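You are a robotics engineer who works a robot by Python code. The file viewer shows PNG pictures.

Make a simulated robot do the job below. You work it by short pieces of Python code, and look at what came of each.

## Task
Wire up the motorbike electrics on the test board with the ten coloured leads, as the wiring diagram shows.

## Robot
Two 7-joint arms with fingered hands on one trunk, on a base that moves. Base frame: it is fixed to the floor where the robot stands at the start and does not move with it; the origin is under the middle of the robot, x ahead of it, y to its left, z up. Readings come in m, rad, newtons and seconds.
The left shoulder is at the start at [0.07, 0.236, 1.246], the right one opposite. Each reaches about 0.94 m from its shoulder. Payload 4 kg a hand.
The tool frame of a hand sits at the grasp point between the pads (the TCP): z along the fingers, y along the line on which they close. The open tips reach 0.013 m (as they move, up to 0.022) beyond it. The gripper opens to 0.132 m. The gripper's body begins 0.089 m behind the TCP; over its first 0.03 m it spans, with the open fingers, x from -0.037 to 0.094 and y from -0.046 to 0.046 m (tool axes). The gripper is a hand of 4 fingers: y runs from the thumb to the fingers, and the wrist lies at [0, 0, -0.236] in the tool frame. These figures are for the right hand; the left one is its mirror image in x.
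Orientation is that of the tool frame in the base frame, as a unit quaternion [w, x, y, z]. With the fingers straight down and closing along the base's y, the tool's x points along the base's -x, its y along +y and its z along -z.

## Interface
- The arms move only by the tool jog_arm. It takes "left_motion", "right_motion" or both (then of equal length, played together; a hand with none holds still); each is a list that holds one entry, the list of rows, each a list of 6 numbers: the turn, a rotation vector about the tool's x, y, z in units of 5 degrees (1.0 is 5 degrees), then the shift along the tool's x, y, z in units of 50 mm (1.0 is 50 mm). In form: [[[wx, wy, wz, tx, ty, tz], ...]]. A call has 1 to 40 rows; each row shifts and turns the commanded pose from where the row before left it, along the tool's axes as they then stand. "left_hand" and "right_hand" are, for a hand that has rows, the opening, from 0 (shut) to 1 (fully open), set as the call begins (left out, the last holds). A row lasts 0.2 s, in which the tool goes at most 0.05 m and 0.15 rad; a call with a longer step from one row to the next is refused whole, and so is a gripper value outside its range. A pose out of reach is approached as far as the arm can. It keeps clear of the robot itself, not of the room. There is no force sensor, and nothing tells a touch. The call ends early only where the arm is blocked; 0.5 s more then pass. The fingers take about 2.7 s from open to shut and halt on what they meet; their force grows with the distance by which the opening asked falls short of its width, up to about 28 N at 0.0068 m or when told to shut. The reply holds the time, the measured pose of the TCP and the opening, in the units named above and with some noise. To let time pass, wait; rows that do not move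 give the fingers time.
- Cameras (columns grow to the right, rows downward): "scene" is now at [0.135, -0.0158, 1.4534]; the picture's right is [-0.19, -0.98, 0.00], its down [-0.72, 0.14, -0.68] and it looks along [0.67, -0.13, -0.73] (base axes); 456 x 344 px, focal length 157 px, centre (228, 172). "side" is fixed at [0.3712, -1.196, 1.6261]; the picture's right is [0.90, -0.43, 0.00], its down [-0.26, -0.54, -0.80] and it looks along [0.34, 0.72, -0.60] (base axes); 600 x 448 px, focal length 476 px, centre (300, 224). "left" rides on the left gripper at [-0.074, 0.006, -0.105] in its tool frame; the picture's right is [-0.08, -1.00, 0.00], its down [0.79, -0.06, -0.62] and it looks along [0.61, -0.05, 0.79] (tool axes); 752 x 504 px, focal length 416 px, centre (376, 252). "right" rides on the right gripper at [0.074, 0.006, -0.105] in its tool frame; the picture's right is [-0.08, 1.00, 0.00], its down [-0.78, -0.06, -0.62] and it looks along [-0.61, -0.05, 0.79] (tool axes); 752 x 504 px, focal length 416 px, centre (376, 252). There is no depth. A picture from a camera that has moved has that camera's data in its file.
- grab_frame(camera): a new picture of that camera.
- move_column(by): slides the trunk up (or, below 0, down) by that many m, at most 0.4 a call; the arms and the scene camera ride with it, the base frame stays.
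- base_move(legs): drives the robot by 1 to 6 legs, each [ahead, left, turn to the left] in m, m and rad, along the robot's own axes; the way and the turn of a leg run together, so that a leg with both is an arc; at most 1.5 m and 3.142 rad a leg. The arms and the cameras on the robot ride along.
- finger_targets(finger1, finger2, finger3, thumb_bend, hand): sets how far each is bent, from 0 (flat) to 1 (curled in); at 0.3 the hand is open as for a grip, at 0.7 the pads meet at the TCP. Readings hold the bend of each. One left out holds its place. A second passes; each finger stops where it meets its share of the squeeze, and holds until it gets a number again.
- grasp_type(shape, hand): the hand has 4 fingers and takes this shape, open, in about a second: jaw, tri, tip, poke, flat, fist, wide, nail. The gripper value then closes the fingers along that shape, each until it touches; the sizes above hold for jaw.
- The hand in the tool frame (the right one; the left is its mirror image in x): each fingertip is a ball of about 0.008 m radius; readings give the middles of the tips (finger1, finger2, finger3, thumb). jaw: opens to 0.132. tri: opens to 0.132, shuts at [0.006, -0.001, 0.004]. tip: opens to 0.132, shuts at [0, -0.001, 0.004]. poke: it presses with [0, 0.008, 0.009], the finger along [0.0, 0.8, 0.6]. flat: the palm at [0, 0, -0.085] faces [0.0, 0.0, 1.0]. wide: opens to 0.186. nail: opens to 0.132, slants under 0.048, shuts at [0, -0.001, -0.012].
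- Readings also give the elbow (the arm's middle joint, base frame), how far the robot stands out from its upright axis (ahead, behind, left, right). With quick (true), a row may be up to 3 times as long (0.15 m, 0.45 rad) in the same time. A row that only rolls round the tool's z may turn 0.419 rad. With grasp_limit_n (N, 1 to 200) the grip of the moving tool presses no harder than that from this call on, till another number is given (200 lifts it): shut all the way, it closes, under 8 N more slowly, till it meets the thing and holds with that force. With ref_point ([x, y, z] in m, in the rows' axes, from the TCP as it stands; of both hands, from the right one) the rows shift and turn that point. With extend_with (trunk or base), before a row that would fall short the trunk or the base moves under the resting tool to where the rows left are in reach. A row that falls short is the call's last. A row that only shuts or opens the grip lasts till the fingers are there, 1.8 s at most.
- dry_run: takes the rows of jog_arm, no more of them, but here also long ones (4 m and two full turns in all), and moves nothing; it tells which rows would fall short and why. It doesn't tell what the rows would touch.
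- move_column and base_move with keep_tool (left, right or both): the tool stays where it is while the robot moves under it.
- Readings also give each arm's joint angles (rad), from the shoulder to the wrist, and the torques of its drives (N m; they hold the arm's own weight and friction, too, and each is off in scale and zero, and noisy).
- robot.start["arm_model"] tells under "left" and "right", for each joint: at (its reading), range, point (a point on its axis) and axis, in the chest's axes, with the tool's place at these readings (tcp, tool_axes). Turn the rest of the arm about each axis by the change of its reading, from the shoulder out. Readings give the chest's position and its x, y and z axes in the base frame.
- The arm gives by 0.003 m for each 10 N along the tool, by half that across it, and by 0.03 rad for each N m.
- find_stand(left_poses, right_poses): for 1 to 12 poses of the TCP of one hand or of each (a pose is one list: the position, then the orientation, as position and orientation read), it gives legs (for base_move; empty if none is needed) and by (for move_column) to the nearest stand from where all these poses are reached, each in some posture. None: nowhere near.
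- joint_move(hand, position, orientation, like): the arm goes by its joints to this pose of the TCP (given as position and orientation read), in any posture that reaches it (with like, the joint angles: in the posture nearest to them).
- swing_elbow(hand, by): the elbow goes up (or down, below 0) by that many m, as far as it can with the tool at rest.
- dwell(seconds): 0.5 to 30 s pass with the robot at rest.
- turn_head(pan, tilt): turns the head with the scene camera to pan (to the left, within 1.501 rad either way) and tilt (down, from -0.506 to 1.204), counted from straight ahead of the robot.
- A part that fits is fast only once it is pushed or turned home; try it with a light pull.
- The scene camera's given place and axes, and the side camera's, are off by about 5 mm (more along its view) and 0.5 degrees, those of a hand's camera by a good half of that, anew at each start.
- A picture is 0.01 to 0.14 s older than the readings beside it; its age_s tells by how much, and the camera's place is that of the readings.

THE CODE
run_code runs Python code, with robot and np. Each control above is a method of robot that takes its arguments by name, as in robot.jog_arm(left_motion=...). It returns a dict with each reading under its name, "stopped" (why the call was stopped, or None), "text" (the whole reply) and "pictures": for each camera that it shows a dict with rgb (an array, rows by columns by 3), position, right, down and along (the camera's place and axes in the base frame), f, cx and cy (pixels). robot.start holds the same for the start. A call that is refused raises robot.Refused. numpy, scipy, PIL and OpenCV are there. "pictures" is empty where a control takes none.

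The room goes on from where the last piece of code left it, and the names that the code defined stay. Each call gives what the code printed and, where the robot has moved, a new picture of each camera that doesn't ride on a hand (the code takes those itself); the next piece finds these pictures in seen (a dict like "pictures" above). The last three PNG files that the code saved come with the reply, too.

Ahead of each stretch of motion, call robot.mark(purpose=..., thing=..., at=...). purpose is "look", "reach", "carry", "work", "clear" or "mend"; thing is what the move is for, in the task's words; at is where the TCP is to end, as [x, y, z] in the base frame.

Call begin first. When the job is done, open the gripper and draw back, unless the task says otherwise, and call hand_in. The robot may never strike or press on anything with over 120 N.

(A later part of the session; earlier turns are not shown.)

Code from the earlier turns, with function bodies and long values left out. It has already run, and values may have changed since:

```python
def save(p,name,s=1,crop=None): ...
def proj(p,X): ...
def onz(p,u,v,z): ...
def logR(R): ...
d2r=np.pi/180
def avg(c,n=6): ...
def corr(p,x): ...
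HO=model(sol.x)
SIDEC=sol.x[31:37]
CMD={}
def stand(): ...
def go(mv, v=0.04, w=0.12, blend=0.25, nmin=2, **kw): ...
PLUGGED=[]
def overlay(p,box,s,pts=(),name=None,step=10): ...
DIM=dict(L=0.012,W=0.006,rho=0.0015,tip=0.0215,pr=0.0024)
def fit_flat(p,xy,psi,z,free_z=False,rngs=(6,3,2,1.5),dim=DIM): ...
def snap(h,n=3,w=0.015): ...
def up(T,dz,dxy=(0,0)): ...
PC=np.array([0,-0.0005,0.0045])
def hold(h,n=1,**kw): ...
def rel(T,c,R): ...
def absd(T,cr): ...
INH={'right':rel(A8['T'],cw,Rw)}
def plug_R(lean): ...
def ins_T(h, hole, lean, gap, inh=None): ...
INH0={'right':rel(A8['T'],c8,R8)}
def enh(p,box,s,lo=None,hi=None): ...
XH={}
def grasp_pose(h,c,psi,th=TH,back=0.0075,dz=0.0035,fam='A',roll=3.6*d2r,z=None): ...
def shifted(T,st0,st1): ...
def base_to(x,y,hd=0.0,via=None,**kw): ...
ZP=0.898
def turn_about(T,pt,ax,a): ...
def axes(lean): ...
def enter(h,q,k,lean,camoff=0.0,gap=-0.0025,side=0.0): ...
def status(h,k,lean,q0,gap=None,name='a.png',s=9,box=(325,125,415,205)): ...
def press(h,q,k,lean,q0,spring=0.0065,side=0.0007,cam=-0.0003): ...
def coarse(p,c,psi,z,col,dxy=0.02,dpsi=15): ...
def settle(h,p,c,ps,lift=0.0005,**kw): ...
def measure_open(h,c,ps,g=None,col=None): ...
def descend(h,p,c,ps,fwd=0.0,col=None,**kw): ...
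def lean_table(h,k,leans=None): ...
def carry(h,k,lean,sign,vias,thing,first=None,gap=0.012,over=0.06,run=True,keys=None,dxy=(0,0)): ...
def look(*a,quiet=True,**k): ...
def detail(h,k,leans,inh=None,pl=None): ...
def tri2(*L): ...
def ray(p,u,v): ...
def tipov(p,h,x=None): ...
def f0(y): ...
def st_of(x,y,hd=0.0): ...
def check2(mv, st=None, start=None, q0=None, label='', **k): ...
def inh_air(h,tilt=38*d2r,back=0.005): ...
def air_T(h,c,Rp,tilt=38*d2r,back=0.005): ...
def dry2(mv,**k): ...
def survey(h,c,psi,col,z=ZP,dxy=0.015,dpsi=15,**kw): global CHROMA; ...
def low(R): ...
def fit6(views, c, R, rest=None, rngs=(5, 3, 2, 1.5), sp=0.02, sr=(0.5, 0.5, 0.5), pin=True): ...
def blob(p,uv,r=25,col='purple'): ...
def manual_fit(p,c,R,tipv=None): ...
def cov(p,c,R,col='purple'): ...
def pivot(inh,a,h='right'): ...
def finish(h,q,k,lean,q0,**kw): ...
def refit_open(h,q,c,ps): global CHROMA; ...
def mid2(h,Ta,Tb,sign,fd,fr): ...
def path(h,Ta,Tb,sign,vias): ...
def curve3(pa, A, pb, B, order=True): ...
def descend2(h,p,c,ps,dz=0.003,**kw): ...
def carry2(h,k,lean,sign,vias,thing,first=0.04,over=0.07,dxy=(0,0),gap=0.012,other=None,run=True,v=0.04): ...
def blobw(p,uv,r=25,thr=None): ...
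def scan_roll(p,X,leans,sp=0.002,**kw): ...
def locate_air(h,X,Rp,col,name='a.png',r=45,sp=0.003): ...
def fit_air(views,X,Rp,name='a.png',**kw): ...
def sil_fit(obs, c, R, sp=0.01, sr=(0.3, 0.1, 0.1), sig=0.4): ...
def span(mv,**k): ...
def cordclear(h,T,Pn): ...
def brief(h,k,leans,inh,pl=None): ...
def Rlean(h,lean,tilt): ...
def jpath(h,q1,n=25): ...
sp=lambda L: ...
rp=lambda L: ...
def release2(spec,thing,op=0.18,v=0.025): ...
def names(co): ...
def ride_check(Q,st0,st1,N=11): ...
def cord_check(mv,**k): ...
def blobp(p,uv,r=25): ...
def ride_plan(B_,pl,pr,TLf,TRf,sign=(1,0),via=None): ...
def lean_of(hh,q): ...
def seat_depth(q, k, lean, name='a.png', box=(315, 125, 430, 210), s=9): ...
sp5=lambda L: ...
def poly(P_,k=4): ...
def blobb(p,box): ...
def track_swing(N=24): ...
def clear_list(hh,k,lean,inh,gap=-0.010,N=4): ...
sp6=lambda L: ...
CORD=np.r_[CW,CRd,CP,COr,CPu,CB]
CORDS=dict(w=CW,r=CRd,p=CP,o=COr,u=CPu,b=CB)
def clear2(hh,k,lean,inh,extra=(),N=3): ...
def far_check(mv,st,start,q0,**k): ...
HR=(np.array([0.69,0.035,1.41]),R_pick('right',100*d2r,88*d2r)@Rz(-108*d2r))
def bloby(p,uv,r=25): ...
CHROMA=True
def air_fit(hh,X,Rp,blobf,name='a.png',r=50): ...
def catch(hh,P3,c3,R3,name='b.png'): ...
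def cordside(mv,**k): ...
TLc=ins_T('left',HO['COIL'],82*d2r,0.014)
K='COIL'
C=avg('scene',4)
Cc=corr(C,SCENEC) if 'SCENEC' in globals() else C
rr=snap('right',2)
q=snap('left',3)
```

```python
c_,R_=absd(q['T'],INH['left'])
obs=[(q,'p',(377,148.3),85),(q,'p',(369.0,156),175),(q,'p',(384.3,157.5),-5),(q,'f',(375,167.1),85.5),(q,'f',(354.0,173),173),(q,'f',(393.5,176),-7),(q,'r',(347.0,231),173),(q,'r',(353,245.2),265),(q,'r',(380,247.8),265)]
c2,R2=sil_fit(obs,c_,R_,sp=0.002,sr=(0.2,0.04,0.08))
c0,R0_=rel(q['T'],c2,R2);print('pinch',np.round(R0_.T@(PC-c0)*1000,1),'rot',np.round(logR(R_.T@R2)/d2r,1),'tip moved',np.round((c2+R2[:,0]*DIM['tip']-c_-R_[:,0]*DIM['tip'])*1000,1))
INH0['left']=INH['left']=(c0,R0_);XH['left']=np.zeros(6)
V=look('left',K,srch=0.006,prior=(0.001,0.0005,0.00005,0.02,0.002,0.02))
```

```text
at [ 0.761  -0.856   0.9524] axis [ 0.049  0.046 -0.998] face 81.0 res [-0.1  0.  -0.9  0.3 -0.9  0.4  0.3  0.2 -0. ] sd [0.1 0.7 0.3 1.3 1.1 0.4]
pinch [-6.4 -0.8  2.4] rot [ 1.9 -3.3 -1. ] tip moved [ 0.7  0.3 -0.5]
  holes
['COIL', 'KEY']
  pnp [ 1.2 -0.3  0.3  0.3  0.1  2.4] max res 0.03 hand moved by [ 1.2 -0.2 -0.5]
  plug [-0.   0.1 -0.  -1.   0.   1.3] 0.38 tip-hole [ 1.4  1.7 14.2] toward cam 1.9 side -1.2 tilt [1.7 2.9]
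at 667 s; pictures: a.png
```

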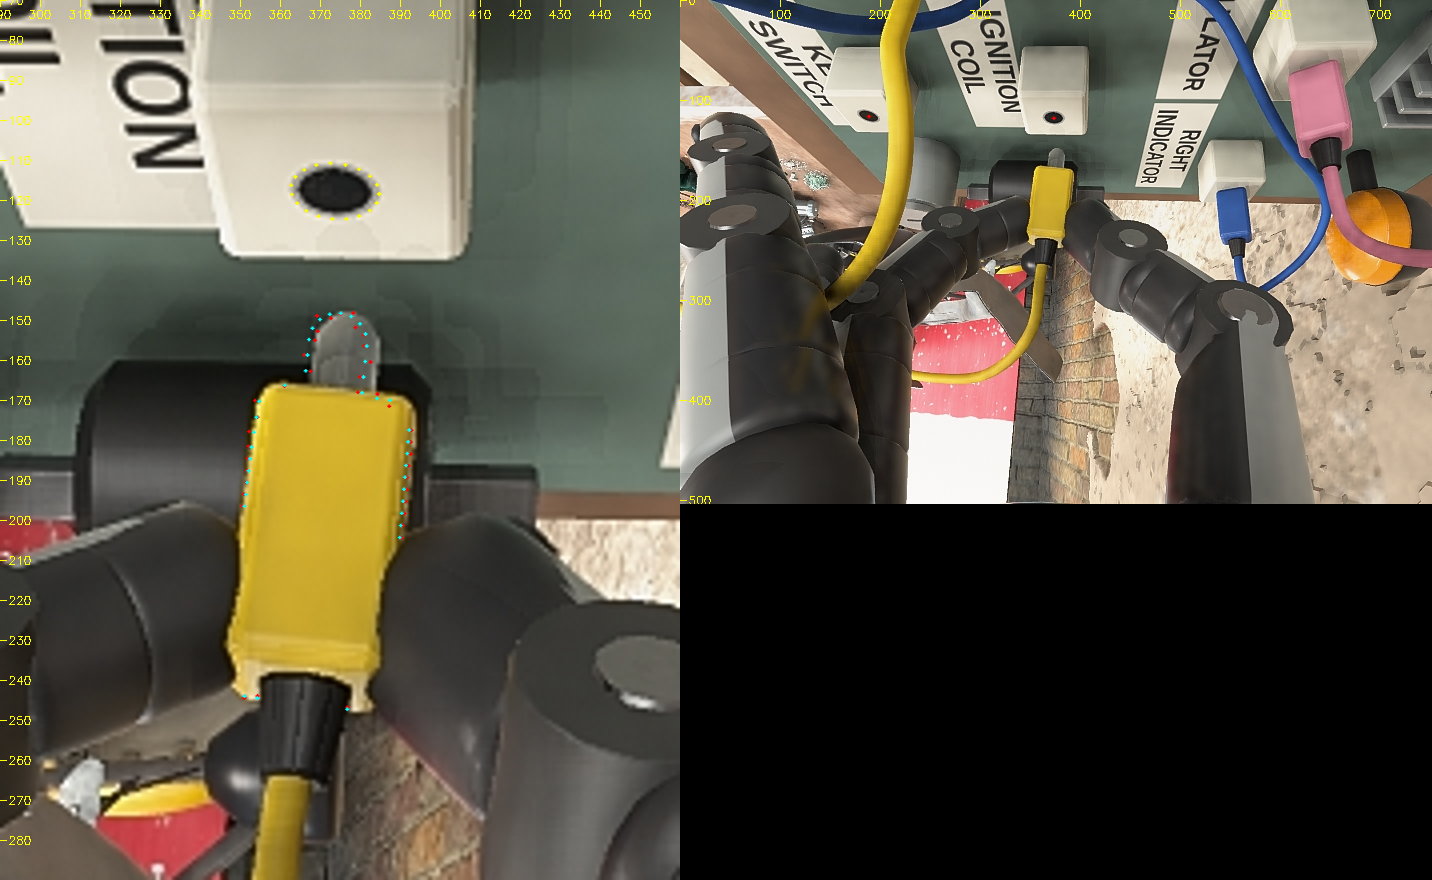

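```python
c2,R2=sil_fit(obs,c_,R_,sp=0.001,sr=(0.1,0.015,0.08))
c0,R0_=rel(q['T'],c2,R2);print('pinch',np.round(R0_.T@(PC-c0)*1000,1),'rot',np.round(logR(R_.T@R2)/d2r,1))
INH0['left']=INH['left']=(c0,R0_);XH['left']=np.zeros(6)
cw,Rw=absd(V['T'],INH['left']);print(np.round((cw+Rw[:,0]*DIM['tip']-HO[K])*1000,1),proj(V,cw+Rw[:,0]*(DIM['tip']-DIM['pr'])))
lean=lean_of('left',V);print(lean/d2r)
robot.mark(purpose='work',thing='yellow lead, plug into the ignition coil socket',at=[round(float(x),3) for x in ins_T('left',HO[K],lean,-0.010)[0]])
B2=enter('left',V,K,lean,camoff=0.0002,gap=-0.003)
```

```text
at [ 0.7611 -0.8552  0.9527] axis [ 0.045  0.012 -0.999] face 81.7 res [-0.4  0.1 -1.   0.7 -1.   0.3  0.2  0.3  0. ] sd [0.1 0.6 0.3 1.2 0.7 0.4]
pinch [-6.2 -0.9  1.3] rot [ 1.1 -1.3 -1. ]
[ 2.1  1.7 14.5] [376.1673 156.1661]
81.63651802445109
left 4 rows; err mm [0.6 0.6 2.5] deg [0.02 0.08 0.35] q [1.36, 0.086, -1.756, 1.042, -0.86, 0.333, -0.604]
  holes []
  plug [-0.5  0.3  0.   0.2 -0.   1.1] z -0.6 cam -0.6 side 1.2 tilt side 1.5 spring z 1.9 tau [20.81, 0.54, 6.15, -0.46, 0.77, 0.09, -0.17]
at 669 s; pictures: scene, side, a.png
```

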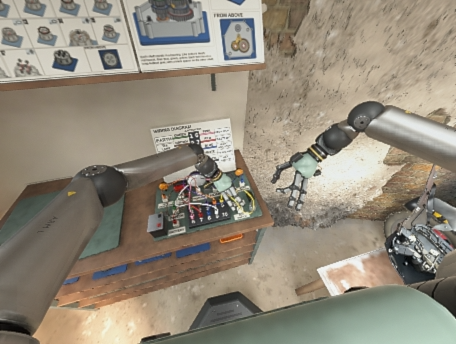

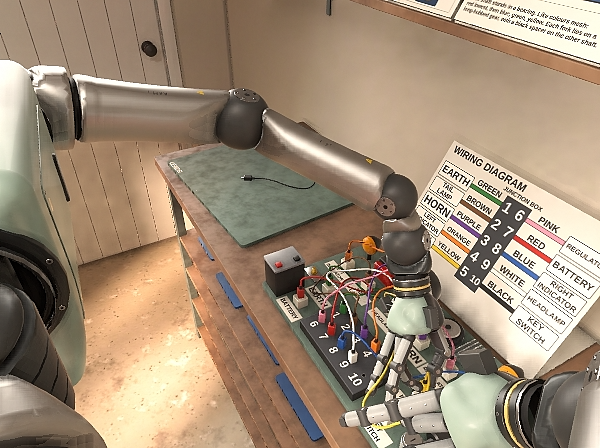

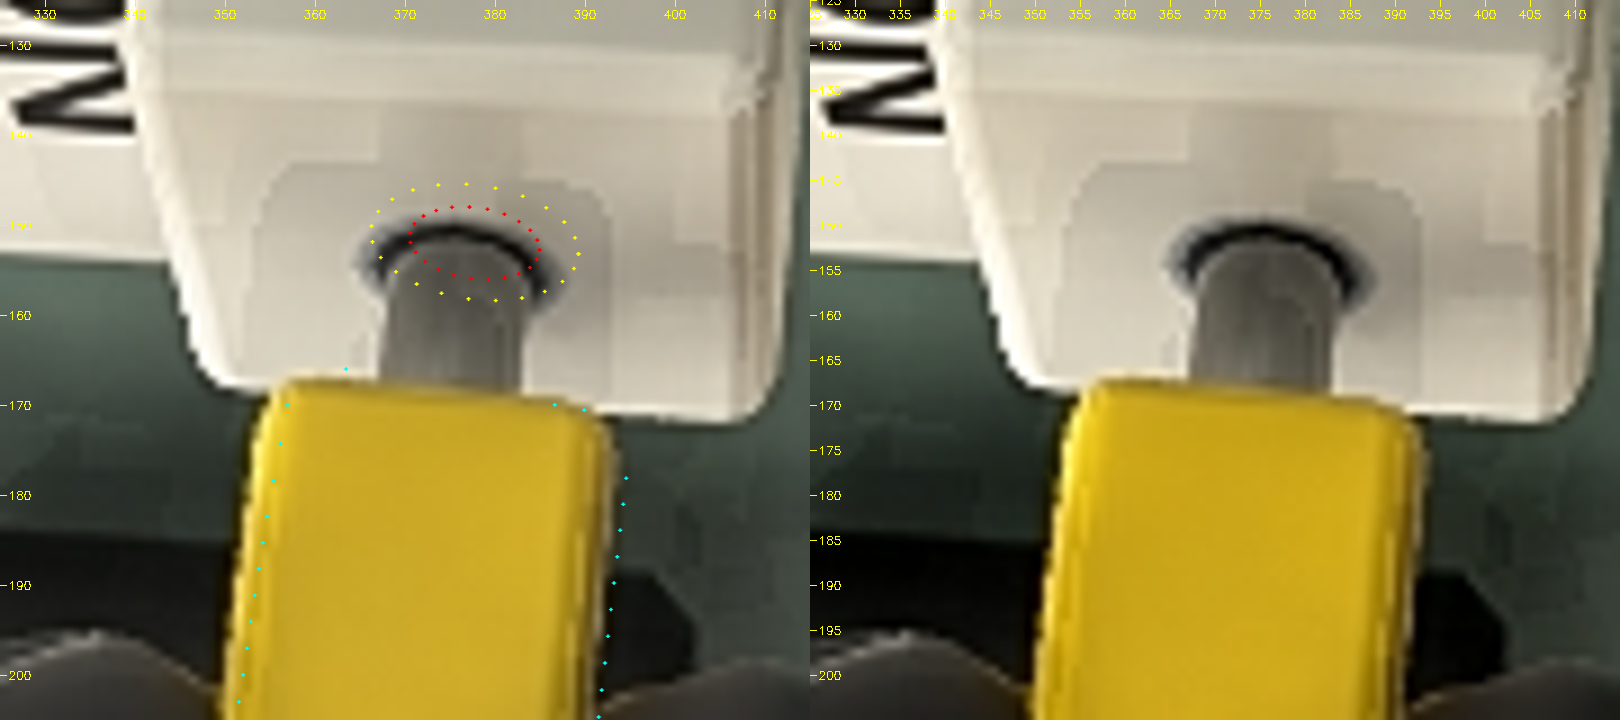

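```python
B2['dv'][2]=-1.6
A_=press('left',B2,K,lean,V,side=0.0003,spring=0.0075,cam=0)
_=seat_depth(A_,K,lean,name='b.png')
```

```text
left 7 rows; err mm [-1.5  0.5  6.8] deg [-0.24 -0.01  0.31] q [1.342, 0.073, -1.766, 1.011, -0.845, 0.34, -0.618]
  holes []
  plug [-1.3  0.8  0.  -0.2 -0.  -0.5] z -10.6 cam -1.2 side 2.5 tilt side -0.2 spring z 6.3 tau [15.25, 2.21, 1.57, -0.52, -0.95, -1.16, -0.04]
at 670 s; pictures: scene, side, a.png, b.png
```

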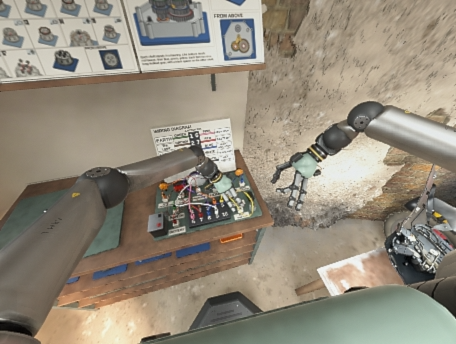

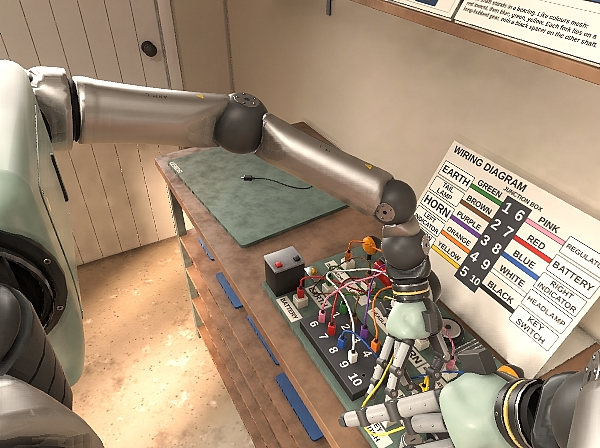

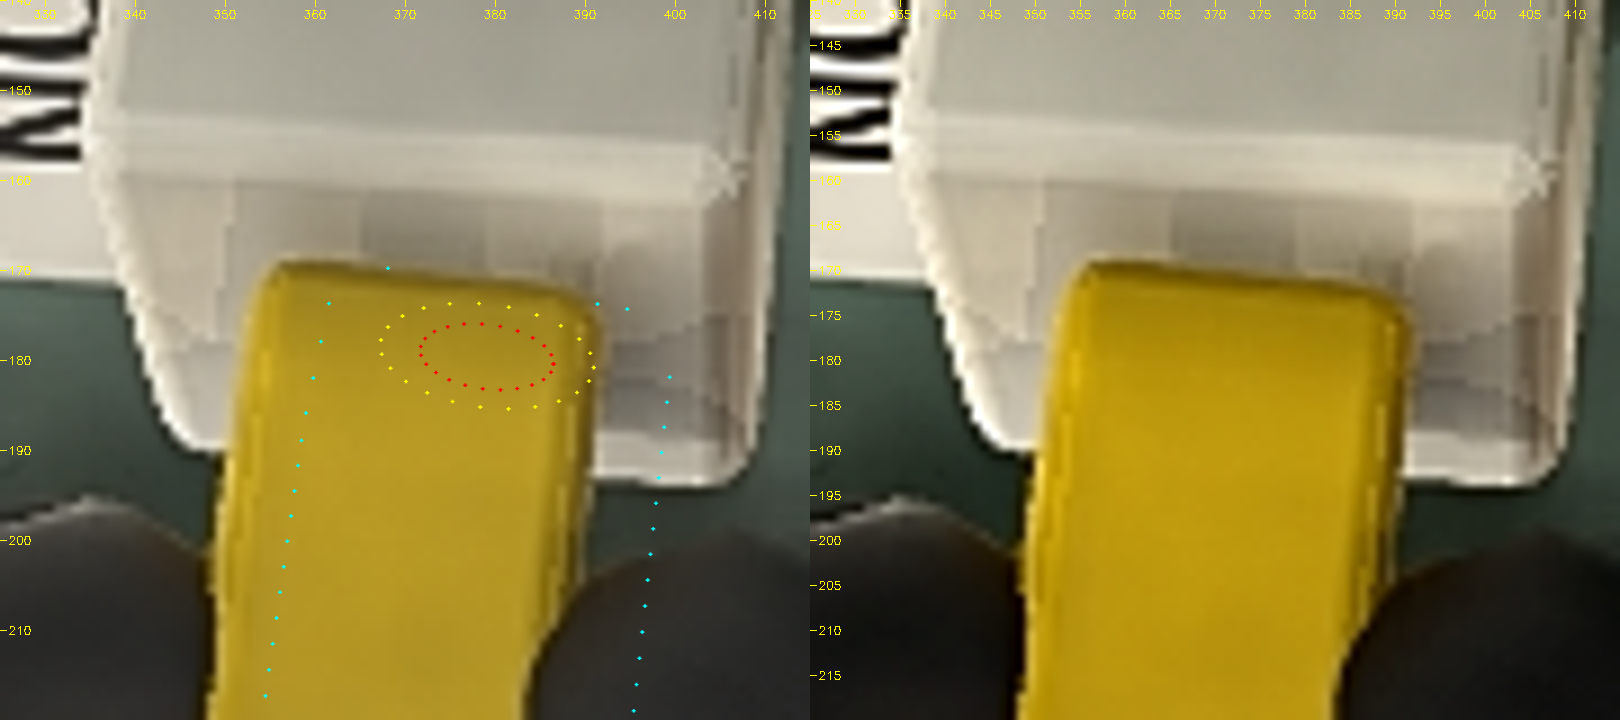

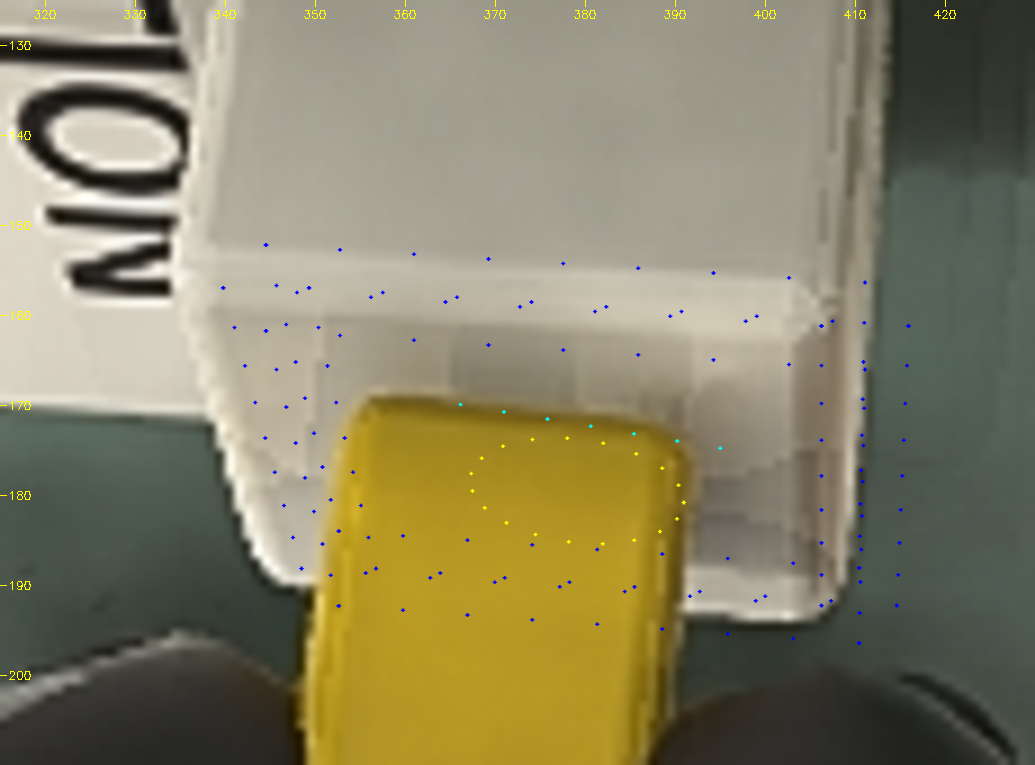

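```python
go({'left':[up(CMD['left'],0.0063+0.0026)]},v=0.004)
b_=status('left',K,lean,V,-0.010,box=(325,140,415,220))
save(np.hstack([enh(A_,(325,135,420,215),8),enh(b_,(325,135,420,215),8)]),'a.png')
```

```text
left 4 rows; err mm [-1.   1.5  0.2] deg [0.02 0.08 0.35] q [1.347, 0.084, -1.761, 1.033, -0.853, 0.328, -0.609]
  holes []
  plug [-0.5  0.2  0.  -0.4  0.   0.3] z -9.2 cam 0.0 side 2.2 tilt side 0.8 spring z -0.4 tau [22.48, 1.43, 6.98, 0.8, 0.28, 0.64, -0.08]
at 671 s; pictures: scene, side, a.png
```

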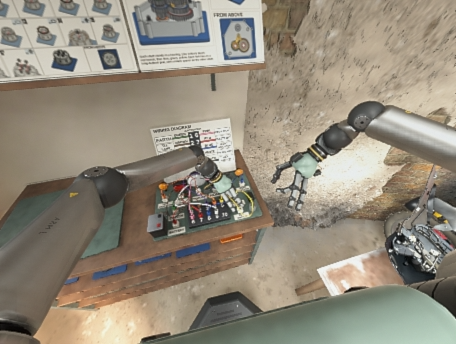

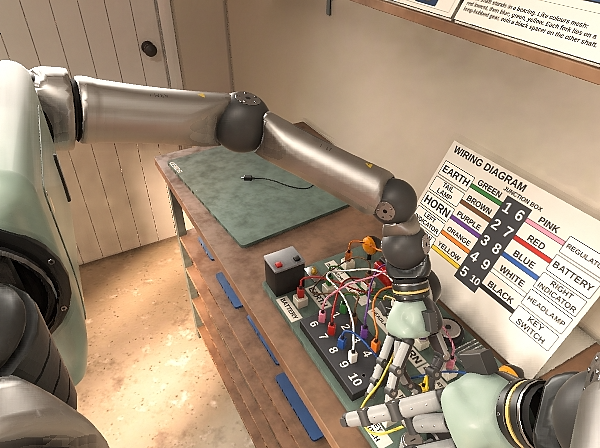

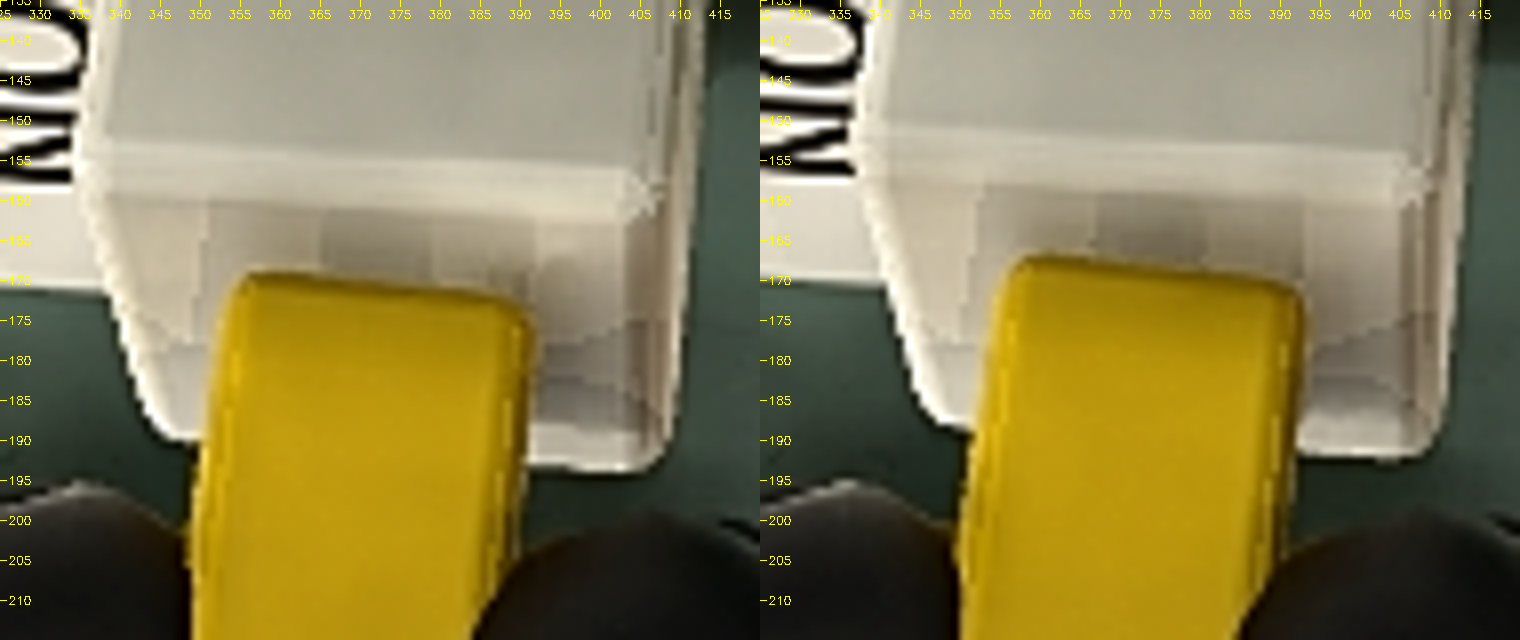

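```python
PLUGGED.append('COIL')
print(HR,CHROMA)
S=corr(avg('side'),SIDEC);save(enh(S,(230,140,330,200),12),'a.png')
```

```text
(array([0.69 , 0.035, 1.41 ]), array([[-0.9347, -0.3101, -0.1735],
       [-0.1758, -0.021 ,  0.9842],
       [-0.3088,  0.9505, -0.0349]])) True
at 671 s; pictures: a.png
```

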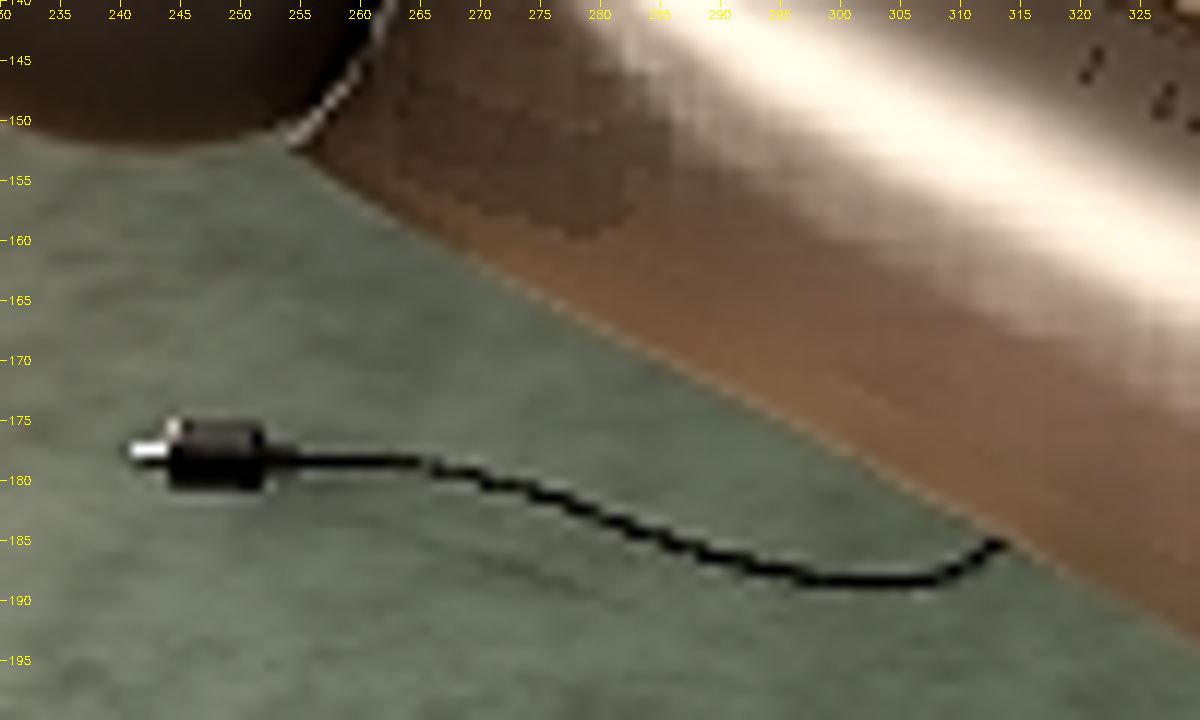

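```python
K2=onz(S,248,178,ZP);K2t=onz(S,241,177.8,ZP);print(K2,np.arctan2(*(K2t-K2)[[1,0]])/d2r)
K1=np.array([0.86,0.04,ZP]);ps1=107*d2r
g=grasp_pose('right',K1,ps1,dz=0.002,back=0.0062,roll=2.8*d2r);TRs=up(g,0.095)
TLw=air_T('left',(0.66,0.10,1.12),plug_R(141*d2r),32*d2r,0.006)
hv,sv=axes(lean);T=CMD['left']
for B_ in[(0.18,-0.20,0.76),(0.19,-0.17,0.66),(0.19,-0.2,0.55)]:
    st1=st_of(*B_);st0=stand();print(B_)
    RR1=(np.array([0.74,-0.02,1.13]),TRs[1]);RL1=(np.array([0.60,0.20,1.16]),TLw[1])
    R0={'left':shifted(RL1,st1,st0),'right':shifted(RR1,st1,st0)};print(np.round(R0['left'][0],3),np.round(R0['right'][0],3))
    mv={'left':[(T[0]+0.012*hv+[0,0,0.018],T[1]),(T[0]+0.045*hv+[0,0,0.10],T[1]),(T[0]+0.09*hv+[0,0,0.17],T[1]),R0['left']],
        'right':[(CMD['right'][0]*0.5+R0['right'][0]*0.5+[0,-0.03,0.0],mid2('right',CMD['right'],R0['right'],1,0.5,0.5)),R0['right']]}
    Q=check2(mv);ride_check(Q,st0,st1)
    Q2=check2({'right':[TRs,g]},st1,{'left':RL1,'right':RR1},Q)
cord_check({'left':mv['left']},v=0.03)
```

```text
[ 0.7479 -0.0308  0.898 ] 151.33244914664468
(0.18, -0.2, 0.76)
[ 0.766 -0.715  1.16 ] [ 0.715 -0.971  1.13 ]
 left 27 rows err 0.0000 margin 0.47 room 0.003 pCOIL @1 end 0.157 shelf q [ 1.84  0.55 -1.81  1.67 -0.89  0.37 -0.17]
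 right 27 rows err 0.0000 margin 0.30 room 0.180 key @18 end 0.185 key q [ 1.37  1.43 -1.48  2.02 -0.69  0.31  2.71]
   arm-arm 0.151 @13 end 0.207
  ride {'left': [(np.float64(0.1572), 'shelf'), np.float64(0.13)], 'right': [(np.float64(0.1166), 'shelf'), np.float64(0.094)]}
 right 9 rows err 0.0000 margin 0.32 room 0.006 mat @7 end -0.009 mat q [ 1.04  0.9  -1.53  1.08 -0.5   0.57  2.3 ]
   arm-arm 0.214 @0 end 0.327
(0.19, -0.17, 0.66)
[ 0.737 -0.675  1.16 ] [ 0.711 -0.935  1.13 ]
 left 26 rows err 0.0000 margin 0.47 room 0.004 pCOIL @1 end 0.192 head q [ 1.85  0.71 -1.8   1.87 -0.9   0.27 -0.06]
 right 26 rows err 0.0000 margin 0.31 room 0.175 key @17 end 0.183 rRIND q [ 1.38  1.35 -1.48  2.02 -0.72  0.32  2.68]
   arm-arm 0.136 @13 end 0.207
  ride {'left': [(np.float64(0.1649), 'term'), np.float64(0.133)], 'right': [(np.float64(0.1174), 'shelf'), np.float64(0.091)]}
 right 9 rows err 0.0000 margin 0.35 room 0.006 mat @7 end -0.009 mat q [ 1.07  0.83 -1.56  1.07 -0.54  0.57  2.26]
   arm-arm 0.214 @0 end 0.327
(0.19, -0.2, 0.55)
[ 0.744 -0.59   1.16 ] [ 0.748 -0.851  1.13 ]
 left 26 rows err 0.0000 margin 0.48 room 0.007 pCOIL @1 end 0.184 term q [ 1.88  0.91 -1.83  1.91 -0.94  0.28 -0.12]
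 right 26 rows err 0.0000 margin 0.31 room 0.161 rind @24 end 0.157 rind q [ 1.37  1.08 -1.43  1.89 -0.77  0.29  2.69]
   arm-arm 0.104 @12 end 0.207
  ride {'left': [(np.float64(0.1649), 'term'), np.float64(0.146)], 'right': [(np.float64(0.1149), 'shelf'), np.float64(0.094)]}
 right 9 rows err 0.0000 margin 0.35 room 0.006 mat @7 end -0.009 mat q [ 1.14  0.54 -1.59  0.82 -0.62  0.62  2.21]
   arm-arm 0.214 @0 end 0.327
  cords left [10, 21, 32, 41, 57, 76, 99, 104, 103, 100, 102, 110, 124, 138, 146]
at 671 s; pictures: none, as the robot has not moved
```

```python
robot.mark(purpose='clear',thing='yellow lead, plug in the ignition coil socket',at=[round(float(x),3) for x in T[0]+0.055*hv+[0,0,0.115]])
hold('left',1,left_hand=0.18)
go({'left':[(T[0]+0.012*hv+[0,0,0.018],T[1]),(T[0]+0.055*hv+[0,0,0.115],T[1])]},v=0.025)
a=snap('left',2);rr=snap('right',2);save(np.hstack([a['rgb'],rr['rgb']]),'a.png')
```

```text
left 7 rows; err mm [-1.8  0.4  1.4] deg [0.09 0.11 0.17] q [1.518, 0.278, -1.651, 1.285, -1.011, 0.365, -0.532]
at 675 s; pictures: scene, side, a.png
```

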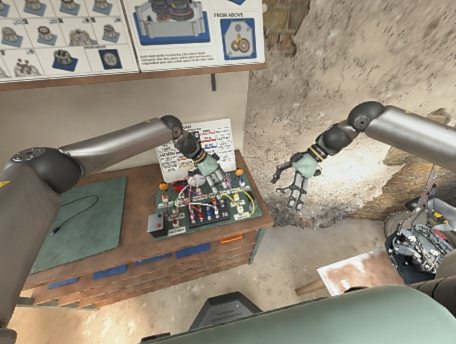

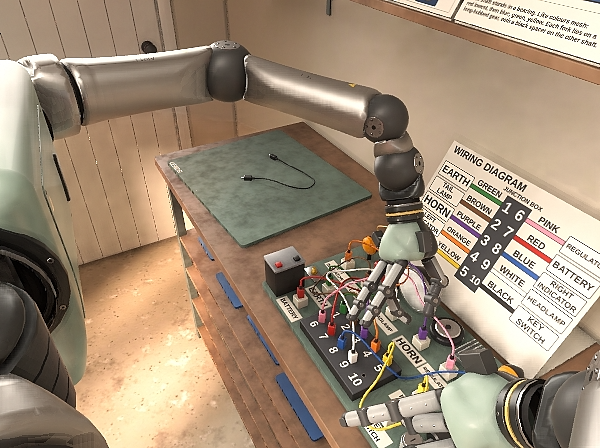

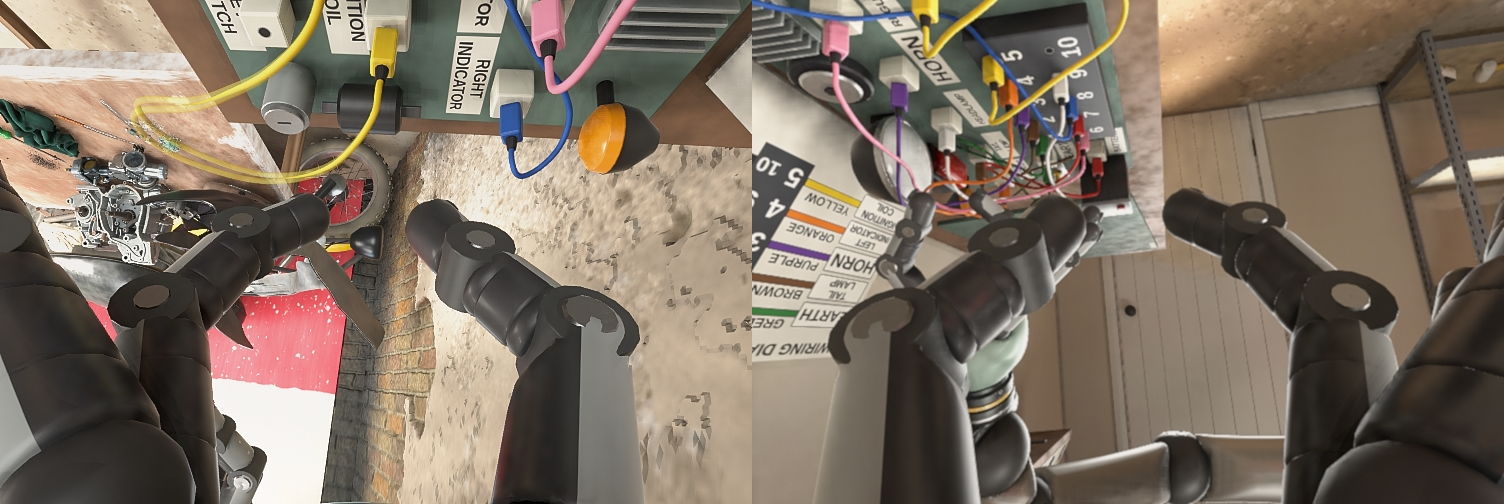

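```python
YL,YR=a,rr
B_=(0.18,-0.20,0.76);st1=st_of(*B_);st0=stand()
RR1=(np.array([0.745,-0.03,1.13]),TRs[1]);RL1=(np.array([0.60,0.17,1.16]),TLw[1])
R0={'left':shifted(RL1,st1,st0),'right':shifted(RR1,st1,st0)}
mv={'left':[(CMD['left'][0]*0.6+R0['left'][0]*0.4+[0,0,0.03],mid2('left',CMD['left'],R0['left'],0,0.3,0.3)),R0['left']],
    'right':[(CMD['right'][0]*0.5+R0['right'][0]*0.5+[0,-0.02,0.0],mid2('right',CMD['right'],R0['right'],1,0.5,0.5)),R0['right']]}
Q=check2(mv);ride_check(Q,st0,st1)
robot.mark(purpose='reach',thing='black lead',at=[round(float(x),3) for x in g[0]])
go(mv,w=0.14,right_hand=0.15)
S=corr(avg('side'),SIDEC);save(enh(S,(230,140,330,200),12),'a.png');YS=S;YC=avg('scene',4);save(enh(S,(320,300,520,448),6),'b.png')
```

```text
left 27 rows err 0.0000 margin 0.48 room 0.097 rJ9 @1 end 0.180 shelf q [ 1.85  0.53 -1.82  1.74 -0.86  0.32 -0.09]
 right 27 rows err 0.0000 margin 0.31 room 0.181 key @17 end 0.186 key q [ 1.38  1.45 -1.49  2.02 -0.7   0.33  2.69]
   arm-arm 0.131 @12 end 0.198
  ride {'left': [(np.float64(0.1686), 'term'), np.float64(0.13)], 'right': [(np.float64(0.114), 'shelf'), np.float64(0.091)]}
left 27 rows; err mm [-2.4 -0.2  1.1] deg [-0.08  0.22 -0.01] q [1.651, 0.552, -1.508, 1.723, -1.11, 0.213, -0.183]
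right 27 rows; err mm [-1.8  0.5  2.1] deg [-0.12  0.14 -0.16] q [1.203, 1.454, -1.276, 2.028, -0.738, 0.325, 2.684]
at 681 s; pictures: scene, side, a.png, b.png
```

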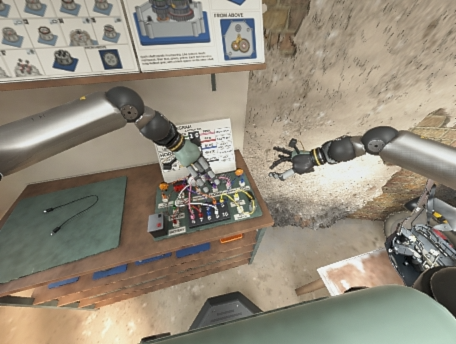

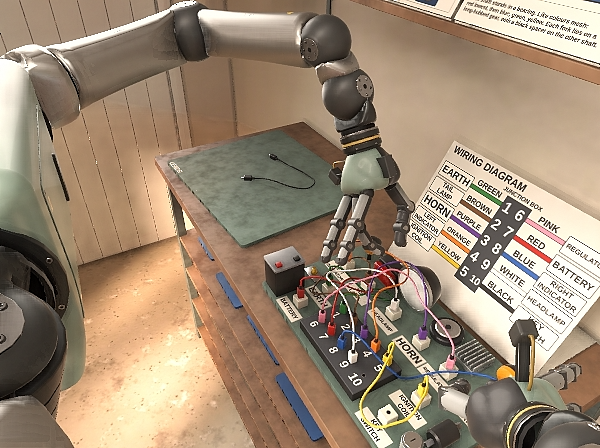

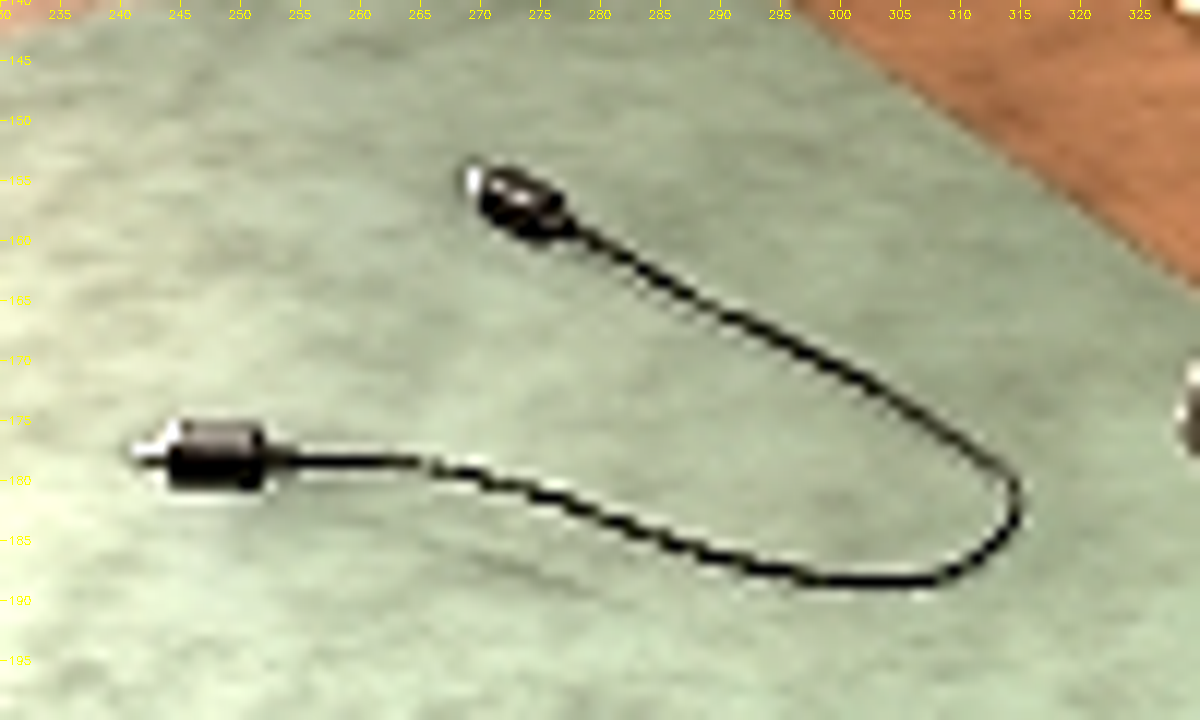

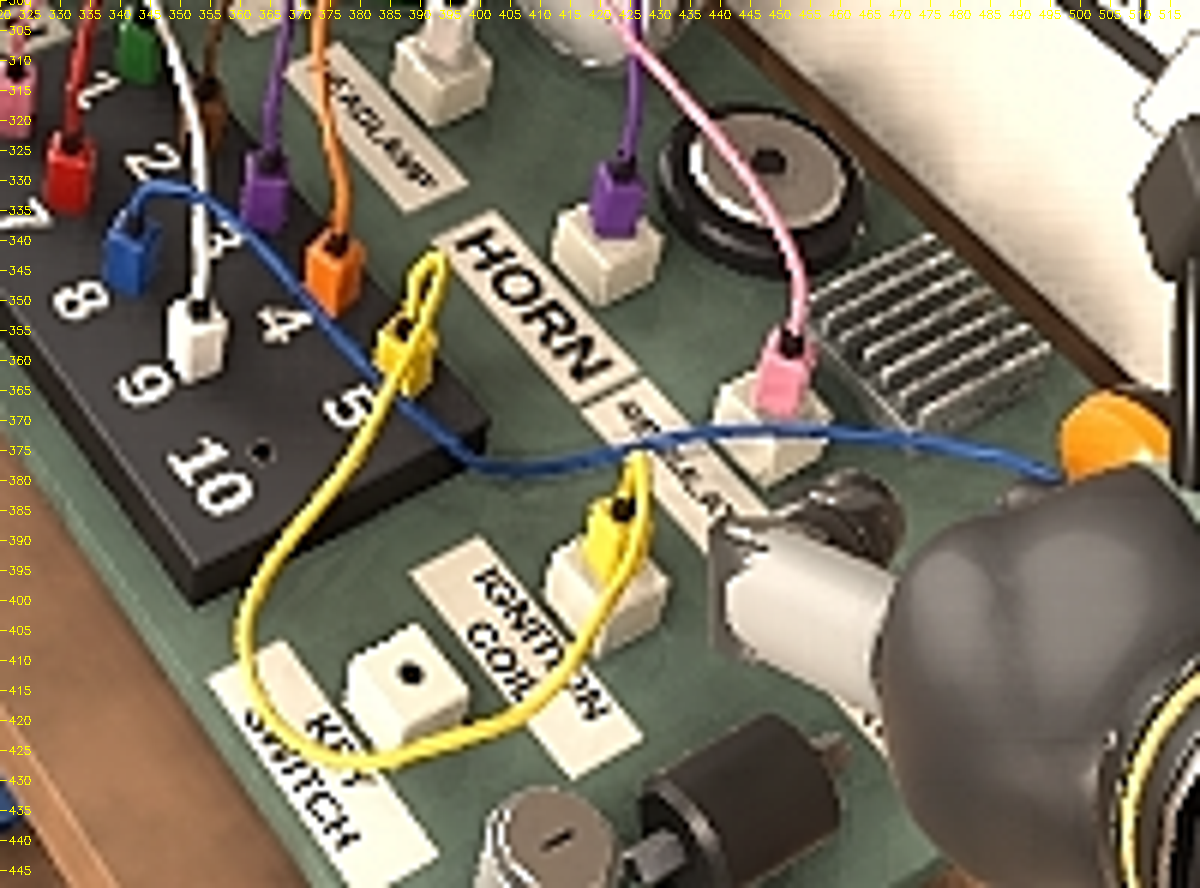

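```python
out=curve3(YS,[(392.5,343),(386,362),(378,377),(368,390),(361,404),(363,417),(371,425),(383,427),(398,423),(411,417),(420,403),(427,390),(427,377)],YL,[(330,-30),(320,0),(303,40),(270,72),(225,95),(180,104),(140,106),(135,122),(160,145),(205,166),(250,177),(300,178),(340,160),(368,128),(379,95),(381,75)])
K1=onz(YS,273.3,157,ZP);K1b=onz(YS,287,164.5,0.894);print(K1,np.arctan2(*(K1-K1b)[[1,0]])/d2r)
print([np.round(onz(YS,u,v,0.894)[:2],3) for u,v in[(278,159),(290,166),(303,172.5),(314,180),(313,186),(303,188.5),(290,186.5),(277,182),(264,178.5),(254,178.3)]])
r=base_to(*B_,via=(0.165,-0.45,0.38));print(r['stopped'])
```

```text
(392.5, 343) [[0.726, -0.795, 1.001], [0.726, -0.795, 1.001], [0.709, -0.814, 1.031]] 0.1
(386, 362) [[0.699, -0.819, 0.994], [0.687, -0.833, 1.018]] 0.1
(378, 377) [[0.674, -0.834, 0.988], [0.666, -0.844, 1.006]] 0.2
(368, 390) [[0.65, -0.845, 0.984], [0.646, -0.85, 0.993]] 0.2
(361, 404) [[0.633, -0.857, 0.974]] 3.7
(363, 417) [[0.624, -0.874, 0.971], [0.623, -0.875, 0.974], [0.623, -0.875, 0.974]] 0.4
(371, 425) [[0.634, -0.882, 0.955], [0.626, -0.892, 0.975]] 0.4
(383, 427) [[0.653, -0.888, 0.944], [0.64, -0.903, 0.977]] 0.2
(398, 423) [[0.688, -0.884, 0.924], [0.688, -0.884, 0.924], [0.662, -0.909, 0.981]] 0.2
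(411, 417) [[0.683, -0.91, 0.983]] 0.0
(420, 403) [[0.707, -0.899, 0.987]] 0.2
(427, 390) [[0.731, -0.885, 0.986], [0.732, -0.884, 0.985], [0.758, -0.862, 0.938]] 0.4
(427, 377) [[0.745, -0.866, 0.987], [0.759, -0.854, 0.964]] 0.0
[0.8657 0.0564 0.898 ] 111.73288717233952
[array([0.877, 0.045]), array([ 0.893, -0.013]), array([ 0.912, -0.066]), array([ 0.923, -0.119]), array([ 0.905, -0.148]), array([ 0.873, -0.148]), array([ 0.843, -0.122]), array([ 0.819, -0.083]), array([ 0.792, -0.048]), array([ 0.765, -0.034])]
base [0.1739, -0.1887, 0.773] t 684.7
None
at 685 s; pictures: scene, side
```

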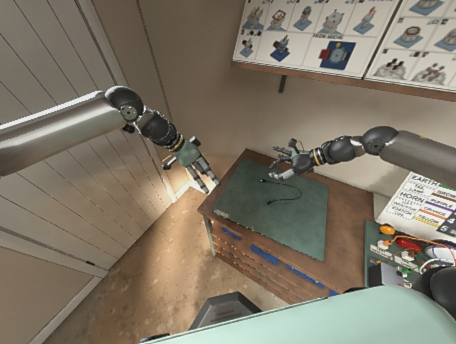

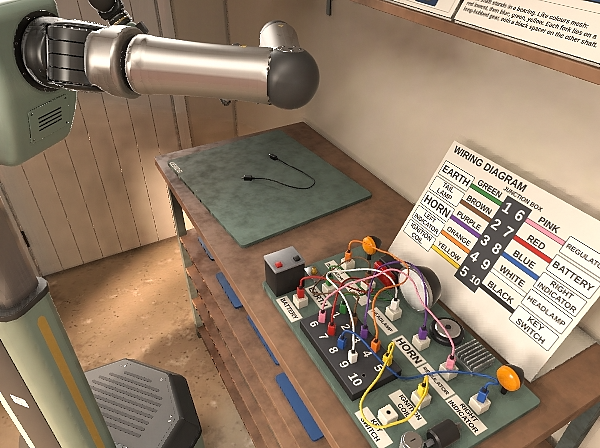

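```python
Yc=np.array([(0.742,-0.78,0.955),(0.738,-0.786,0.98),(0.699,-0.819,0.99),(0.674,-0.834,0.988),(0.65,-0.845,0.984),(0.625,-0.872,0.974),(0.626,-0.892,0.975),(0.64,-0.903,0.977),(0.662,-0.909,0.981),(0.683,-0.91,0.983),(0.707,-0.899,0.987),(0.731,-0.885,0.986),(0.757,-0.861,0.972),(0.761,-0.857,0.955)])
CORDS['y']=np.concatenate([np.linspace(Yc[i],Yc[i+1],5) for i in range(len(Yc)-1)]);CORD=np.concatenate([CORD,CORDS['y']])
ps1=110*d2r
g=grasp_pose('right',K1,ps1,dz=0.002,back=0.0062,roll=2.8*d2r);TRs=(g[0]+[-0.002,-0.004,0.085],g[1])
mv={'right':[(TRs[0]*0.7+CMD['right'][0]*0.3+[0,0,0.02],TRs[1]),TRs]}
check2({'right':mv['right']+[g]})
robot.mark(purpose='reach',thing='black lead, first plug',at=[round(float(x),3) for x in g[0]])
go(mv,v=0.035)
A1,c,ps=survey('right',K1,ps1,'black',dxy=0.025,dz=0.002,back=0.0062,roll=2.8*d2r)
```

```text
right 9 rows err 0.0000 margin 0.35 room 0.007 mat @7 end -0.009 mat q [ 1.04  0.84 -1.48  0.92 -0.63  0.66  2.16]
   arm-arm 0.207 @0 end 0.330
right 8 rows; err mm [-0.1 -1.2  0.7] deg [ 0.04  0.18 -0.36] q [1.124, 1.009, -1.386, 1.196, -0.747, 0.557, 2.248]
  plug [0.8716 0.045  0.898 ] 125.2 rms 0.4 score 20.9 [35. 32. 29.]
  idle tip at [0.9737 0.0768 0.8973]
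at 687 s; pictures: scene, side, a.png
```

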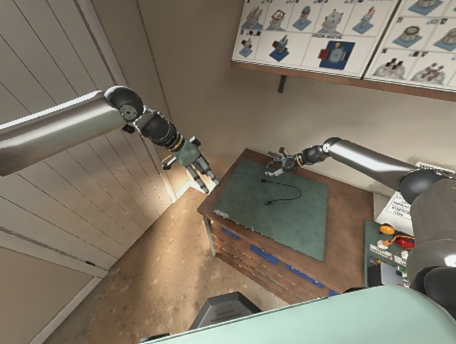

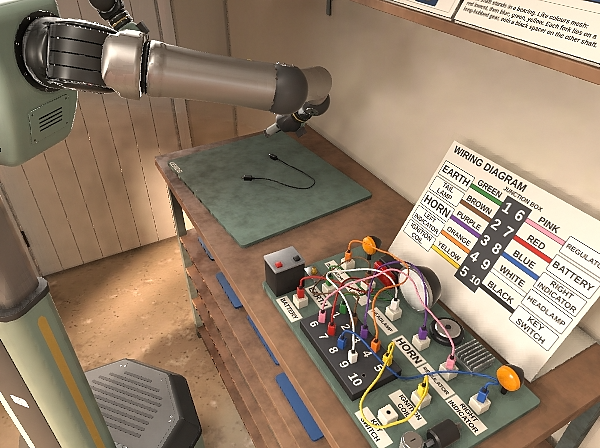

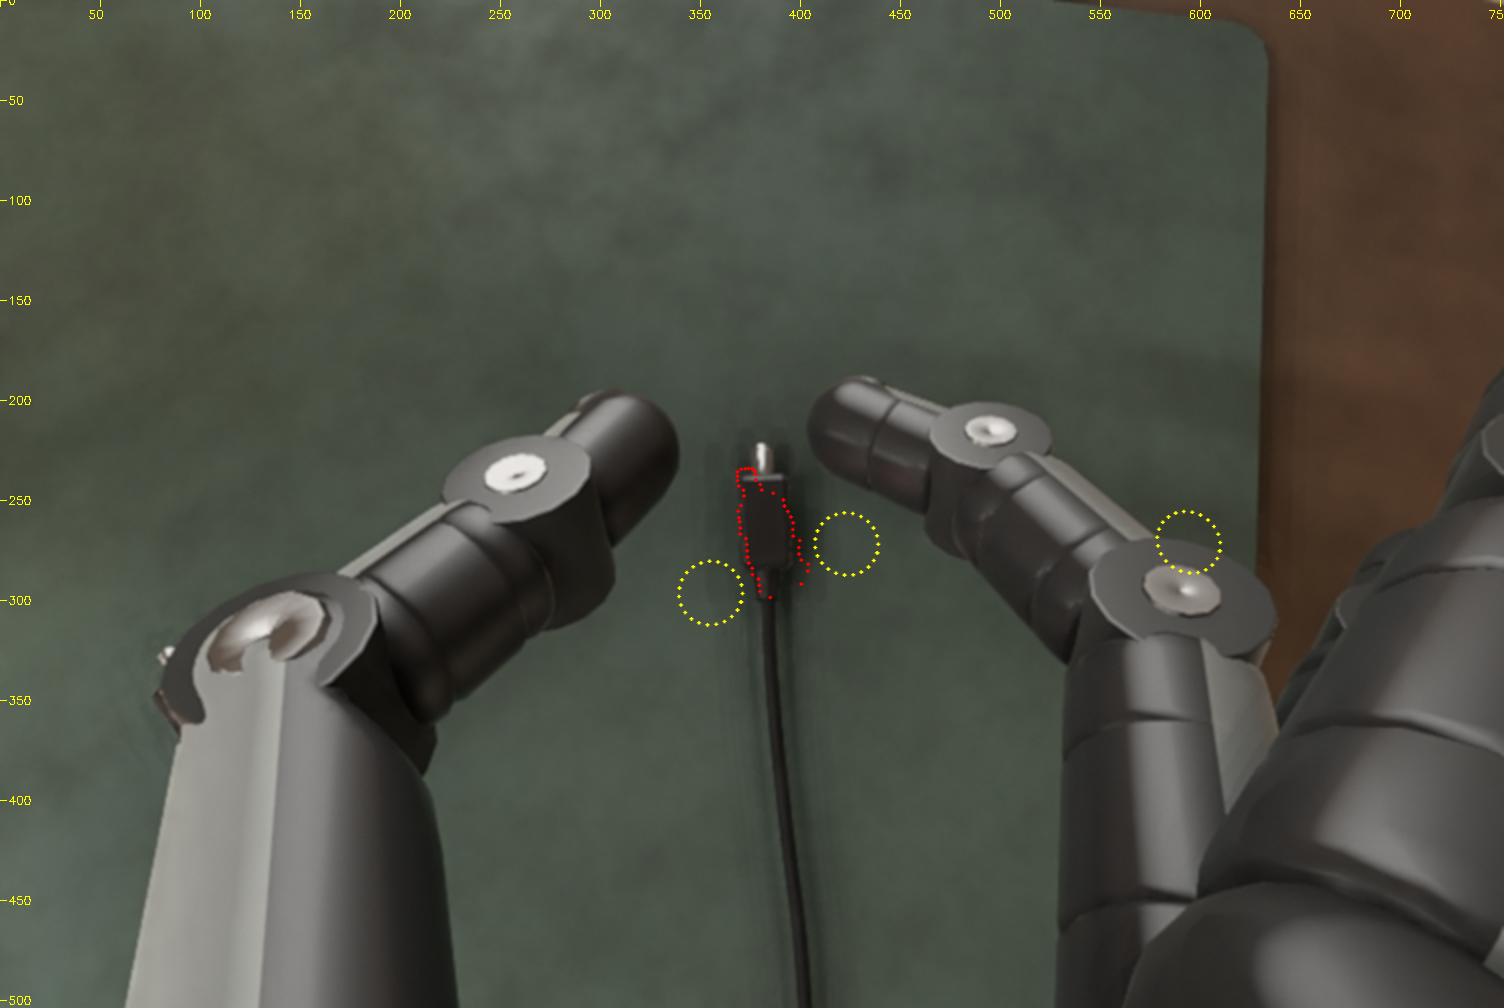

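```python
A1=snap('right',4)
c=onz(A1,382.5,261,ZP);t_=onz(A1,381,223,ZP);b_=onz(A1,384,299,ZP);ps=np.arctan2(*(t_-b_)[[1,0]]);print(c,ps/d2r,np.linalg.norm(t_-c),DIM)
CHROMA=False
c,ps,E=fit_flat(A1,c[:2],ps,ZP,rngs=(3,2,1.5));print(c,ps/d2r,E['rms'])
A1b=dict(A1);A1b['rgb']=np.clip(A1['rgb'].astype(float)*2.2-40,0,255).astype(np.uint8)
save(np.hstack([overlay(A1b,(350,205,420,320),8,[(E['e'],(255,0,0)),(E['uv'],(0,255,255))]),enh(A1b,(350,205,420,320),8)]),'a.png')
```

```text
[0.8683 0.0505 0.898 ] 108.7811375952869 0.02036353290662912 {'L': 0.0119, 'W': 0.00625, 'rho': 0.0015, 'tip': 0.0218, 'pr': 0.0025}
[0.8684 0.0499 0.898 ] 110.67069764456654 0.28476512275557003
at 687 s; pictures: a.png
```

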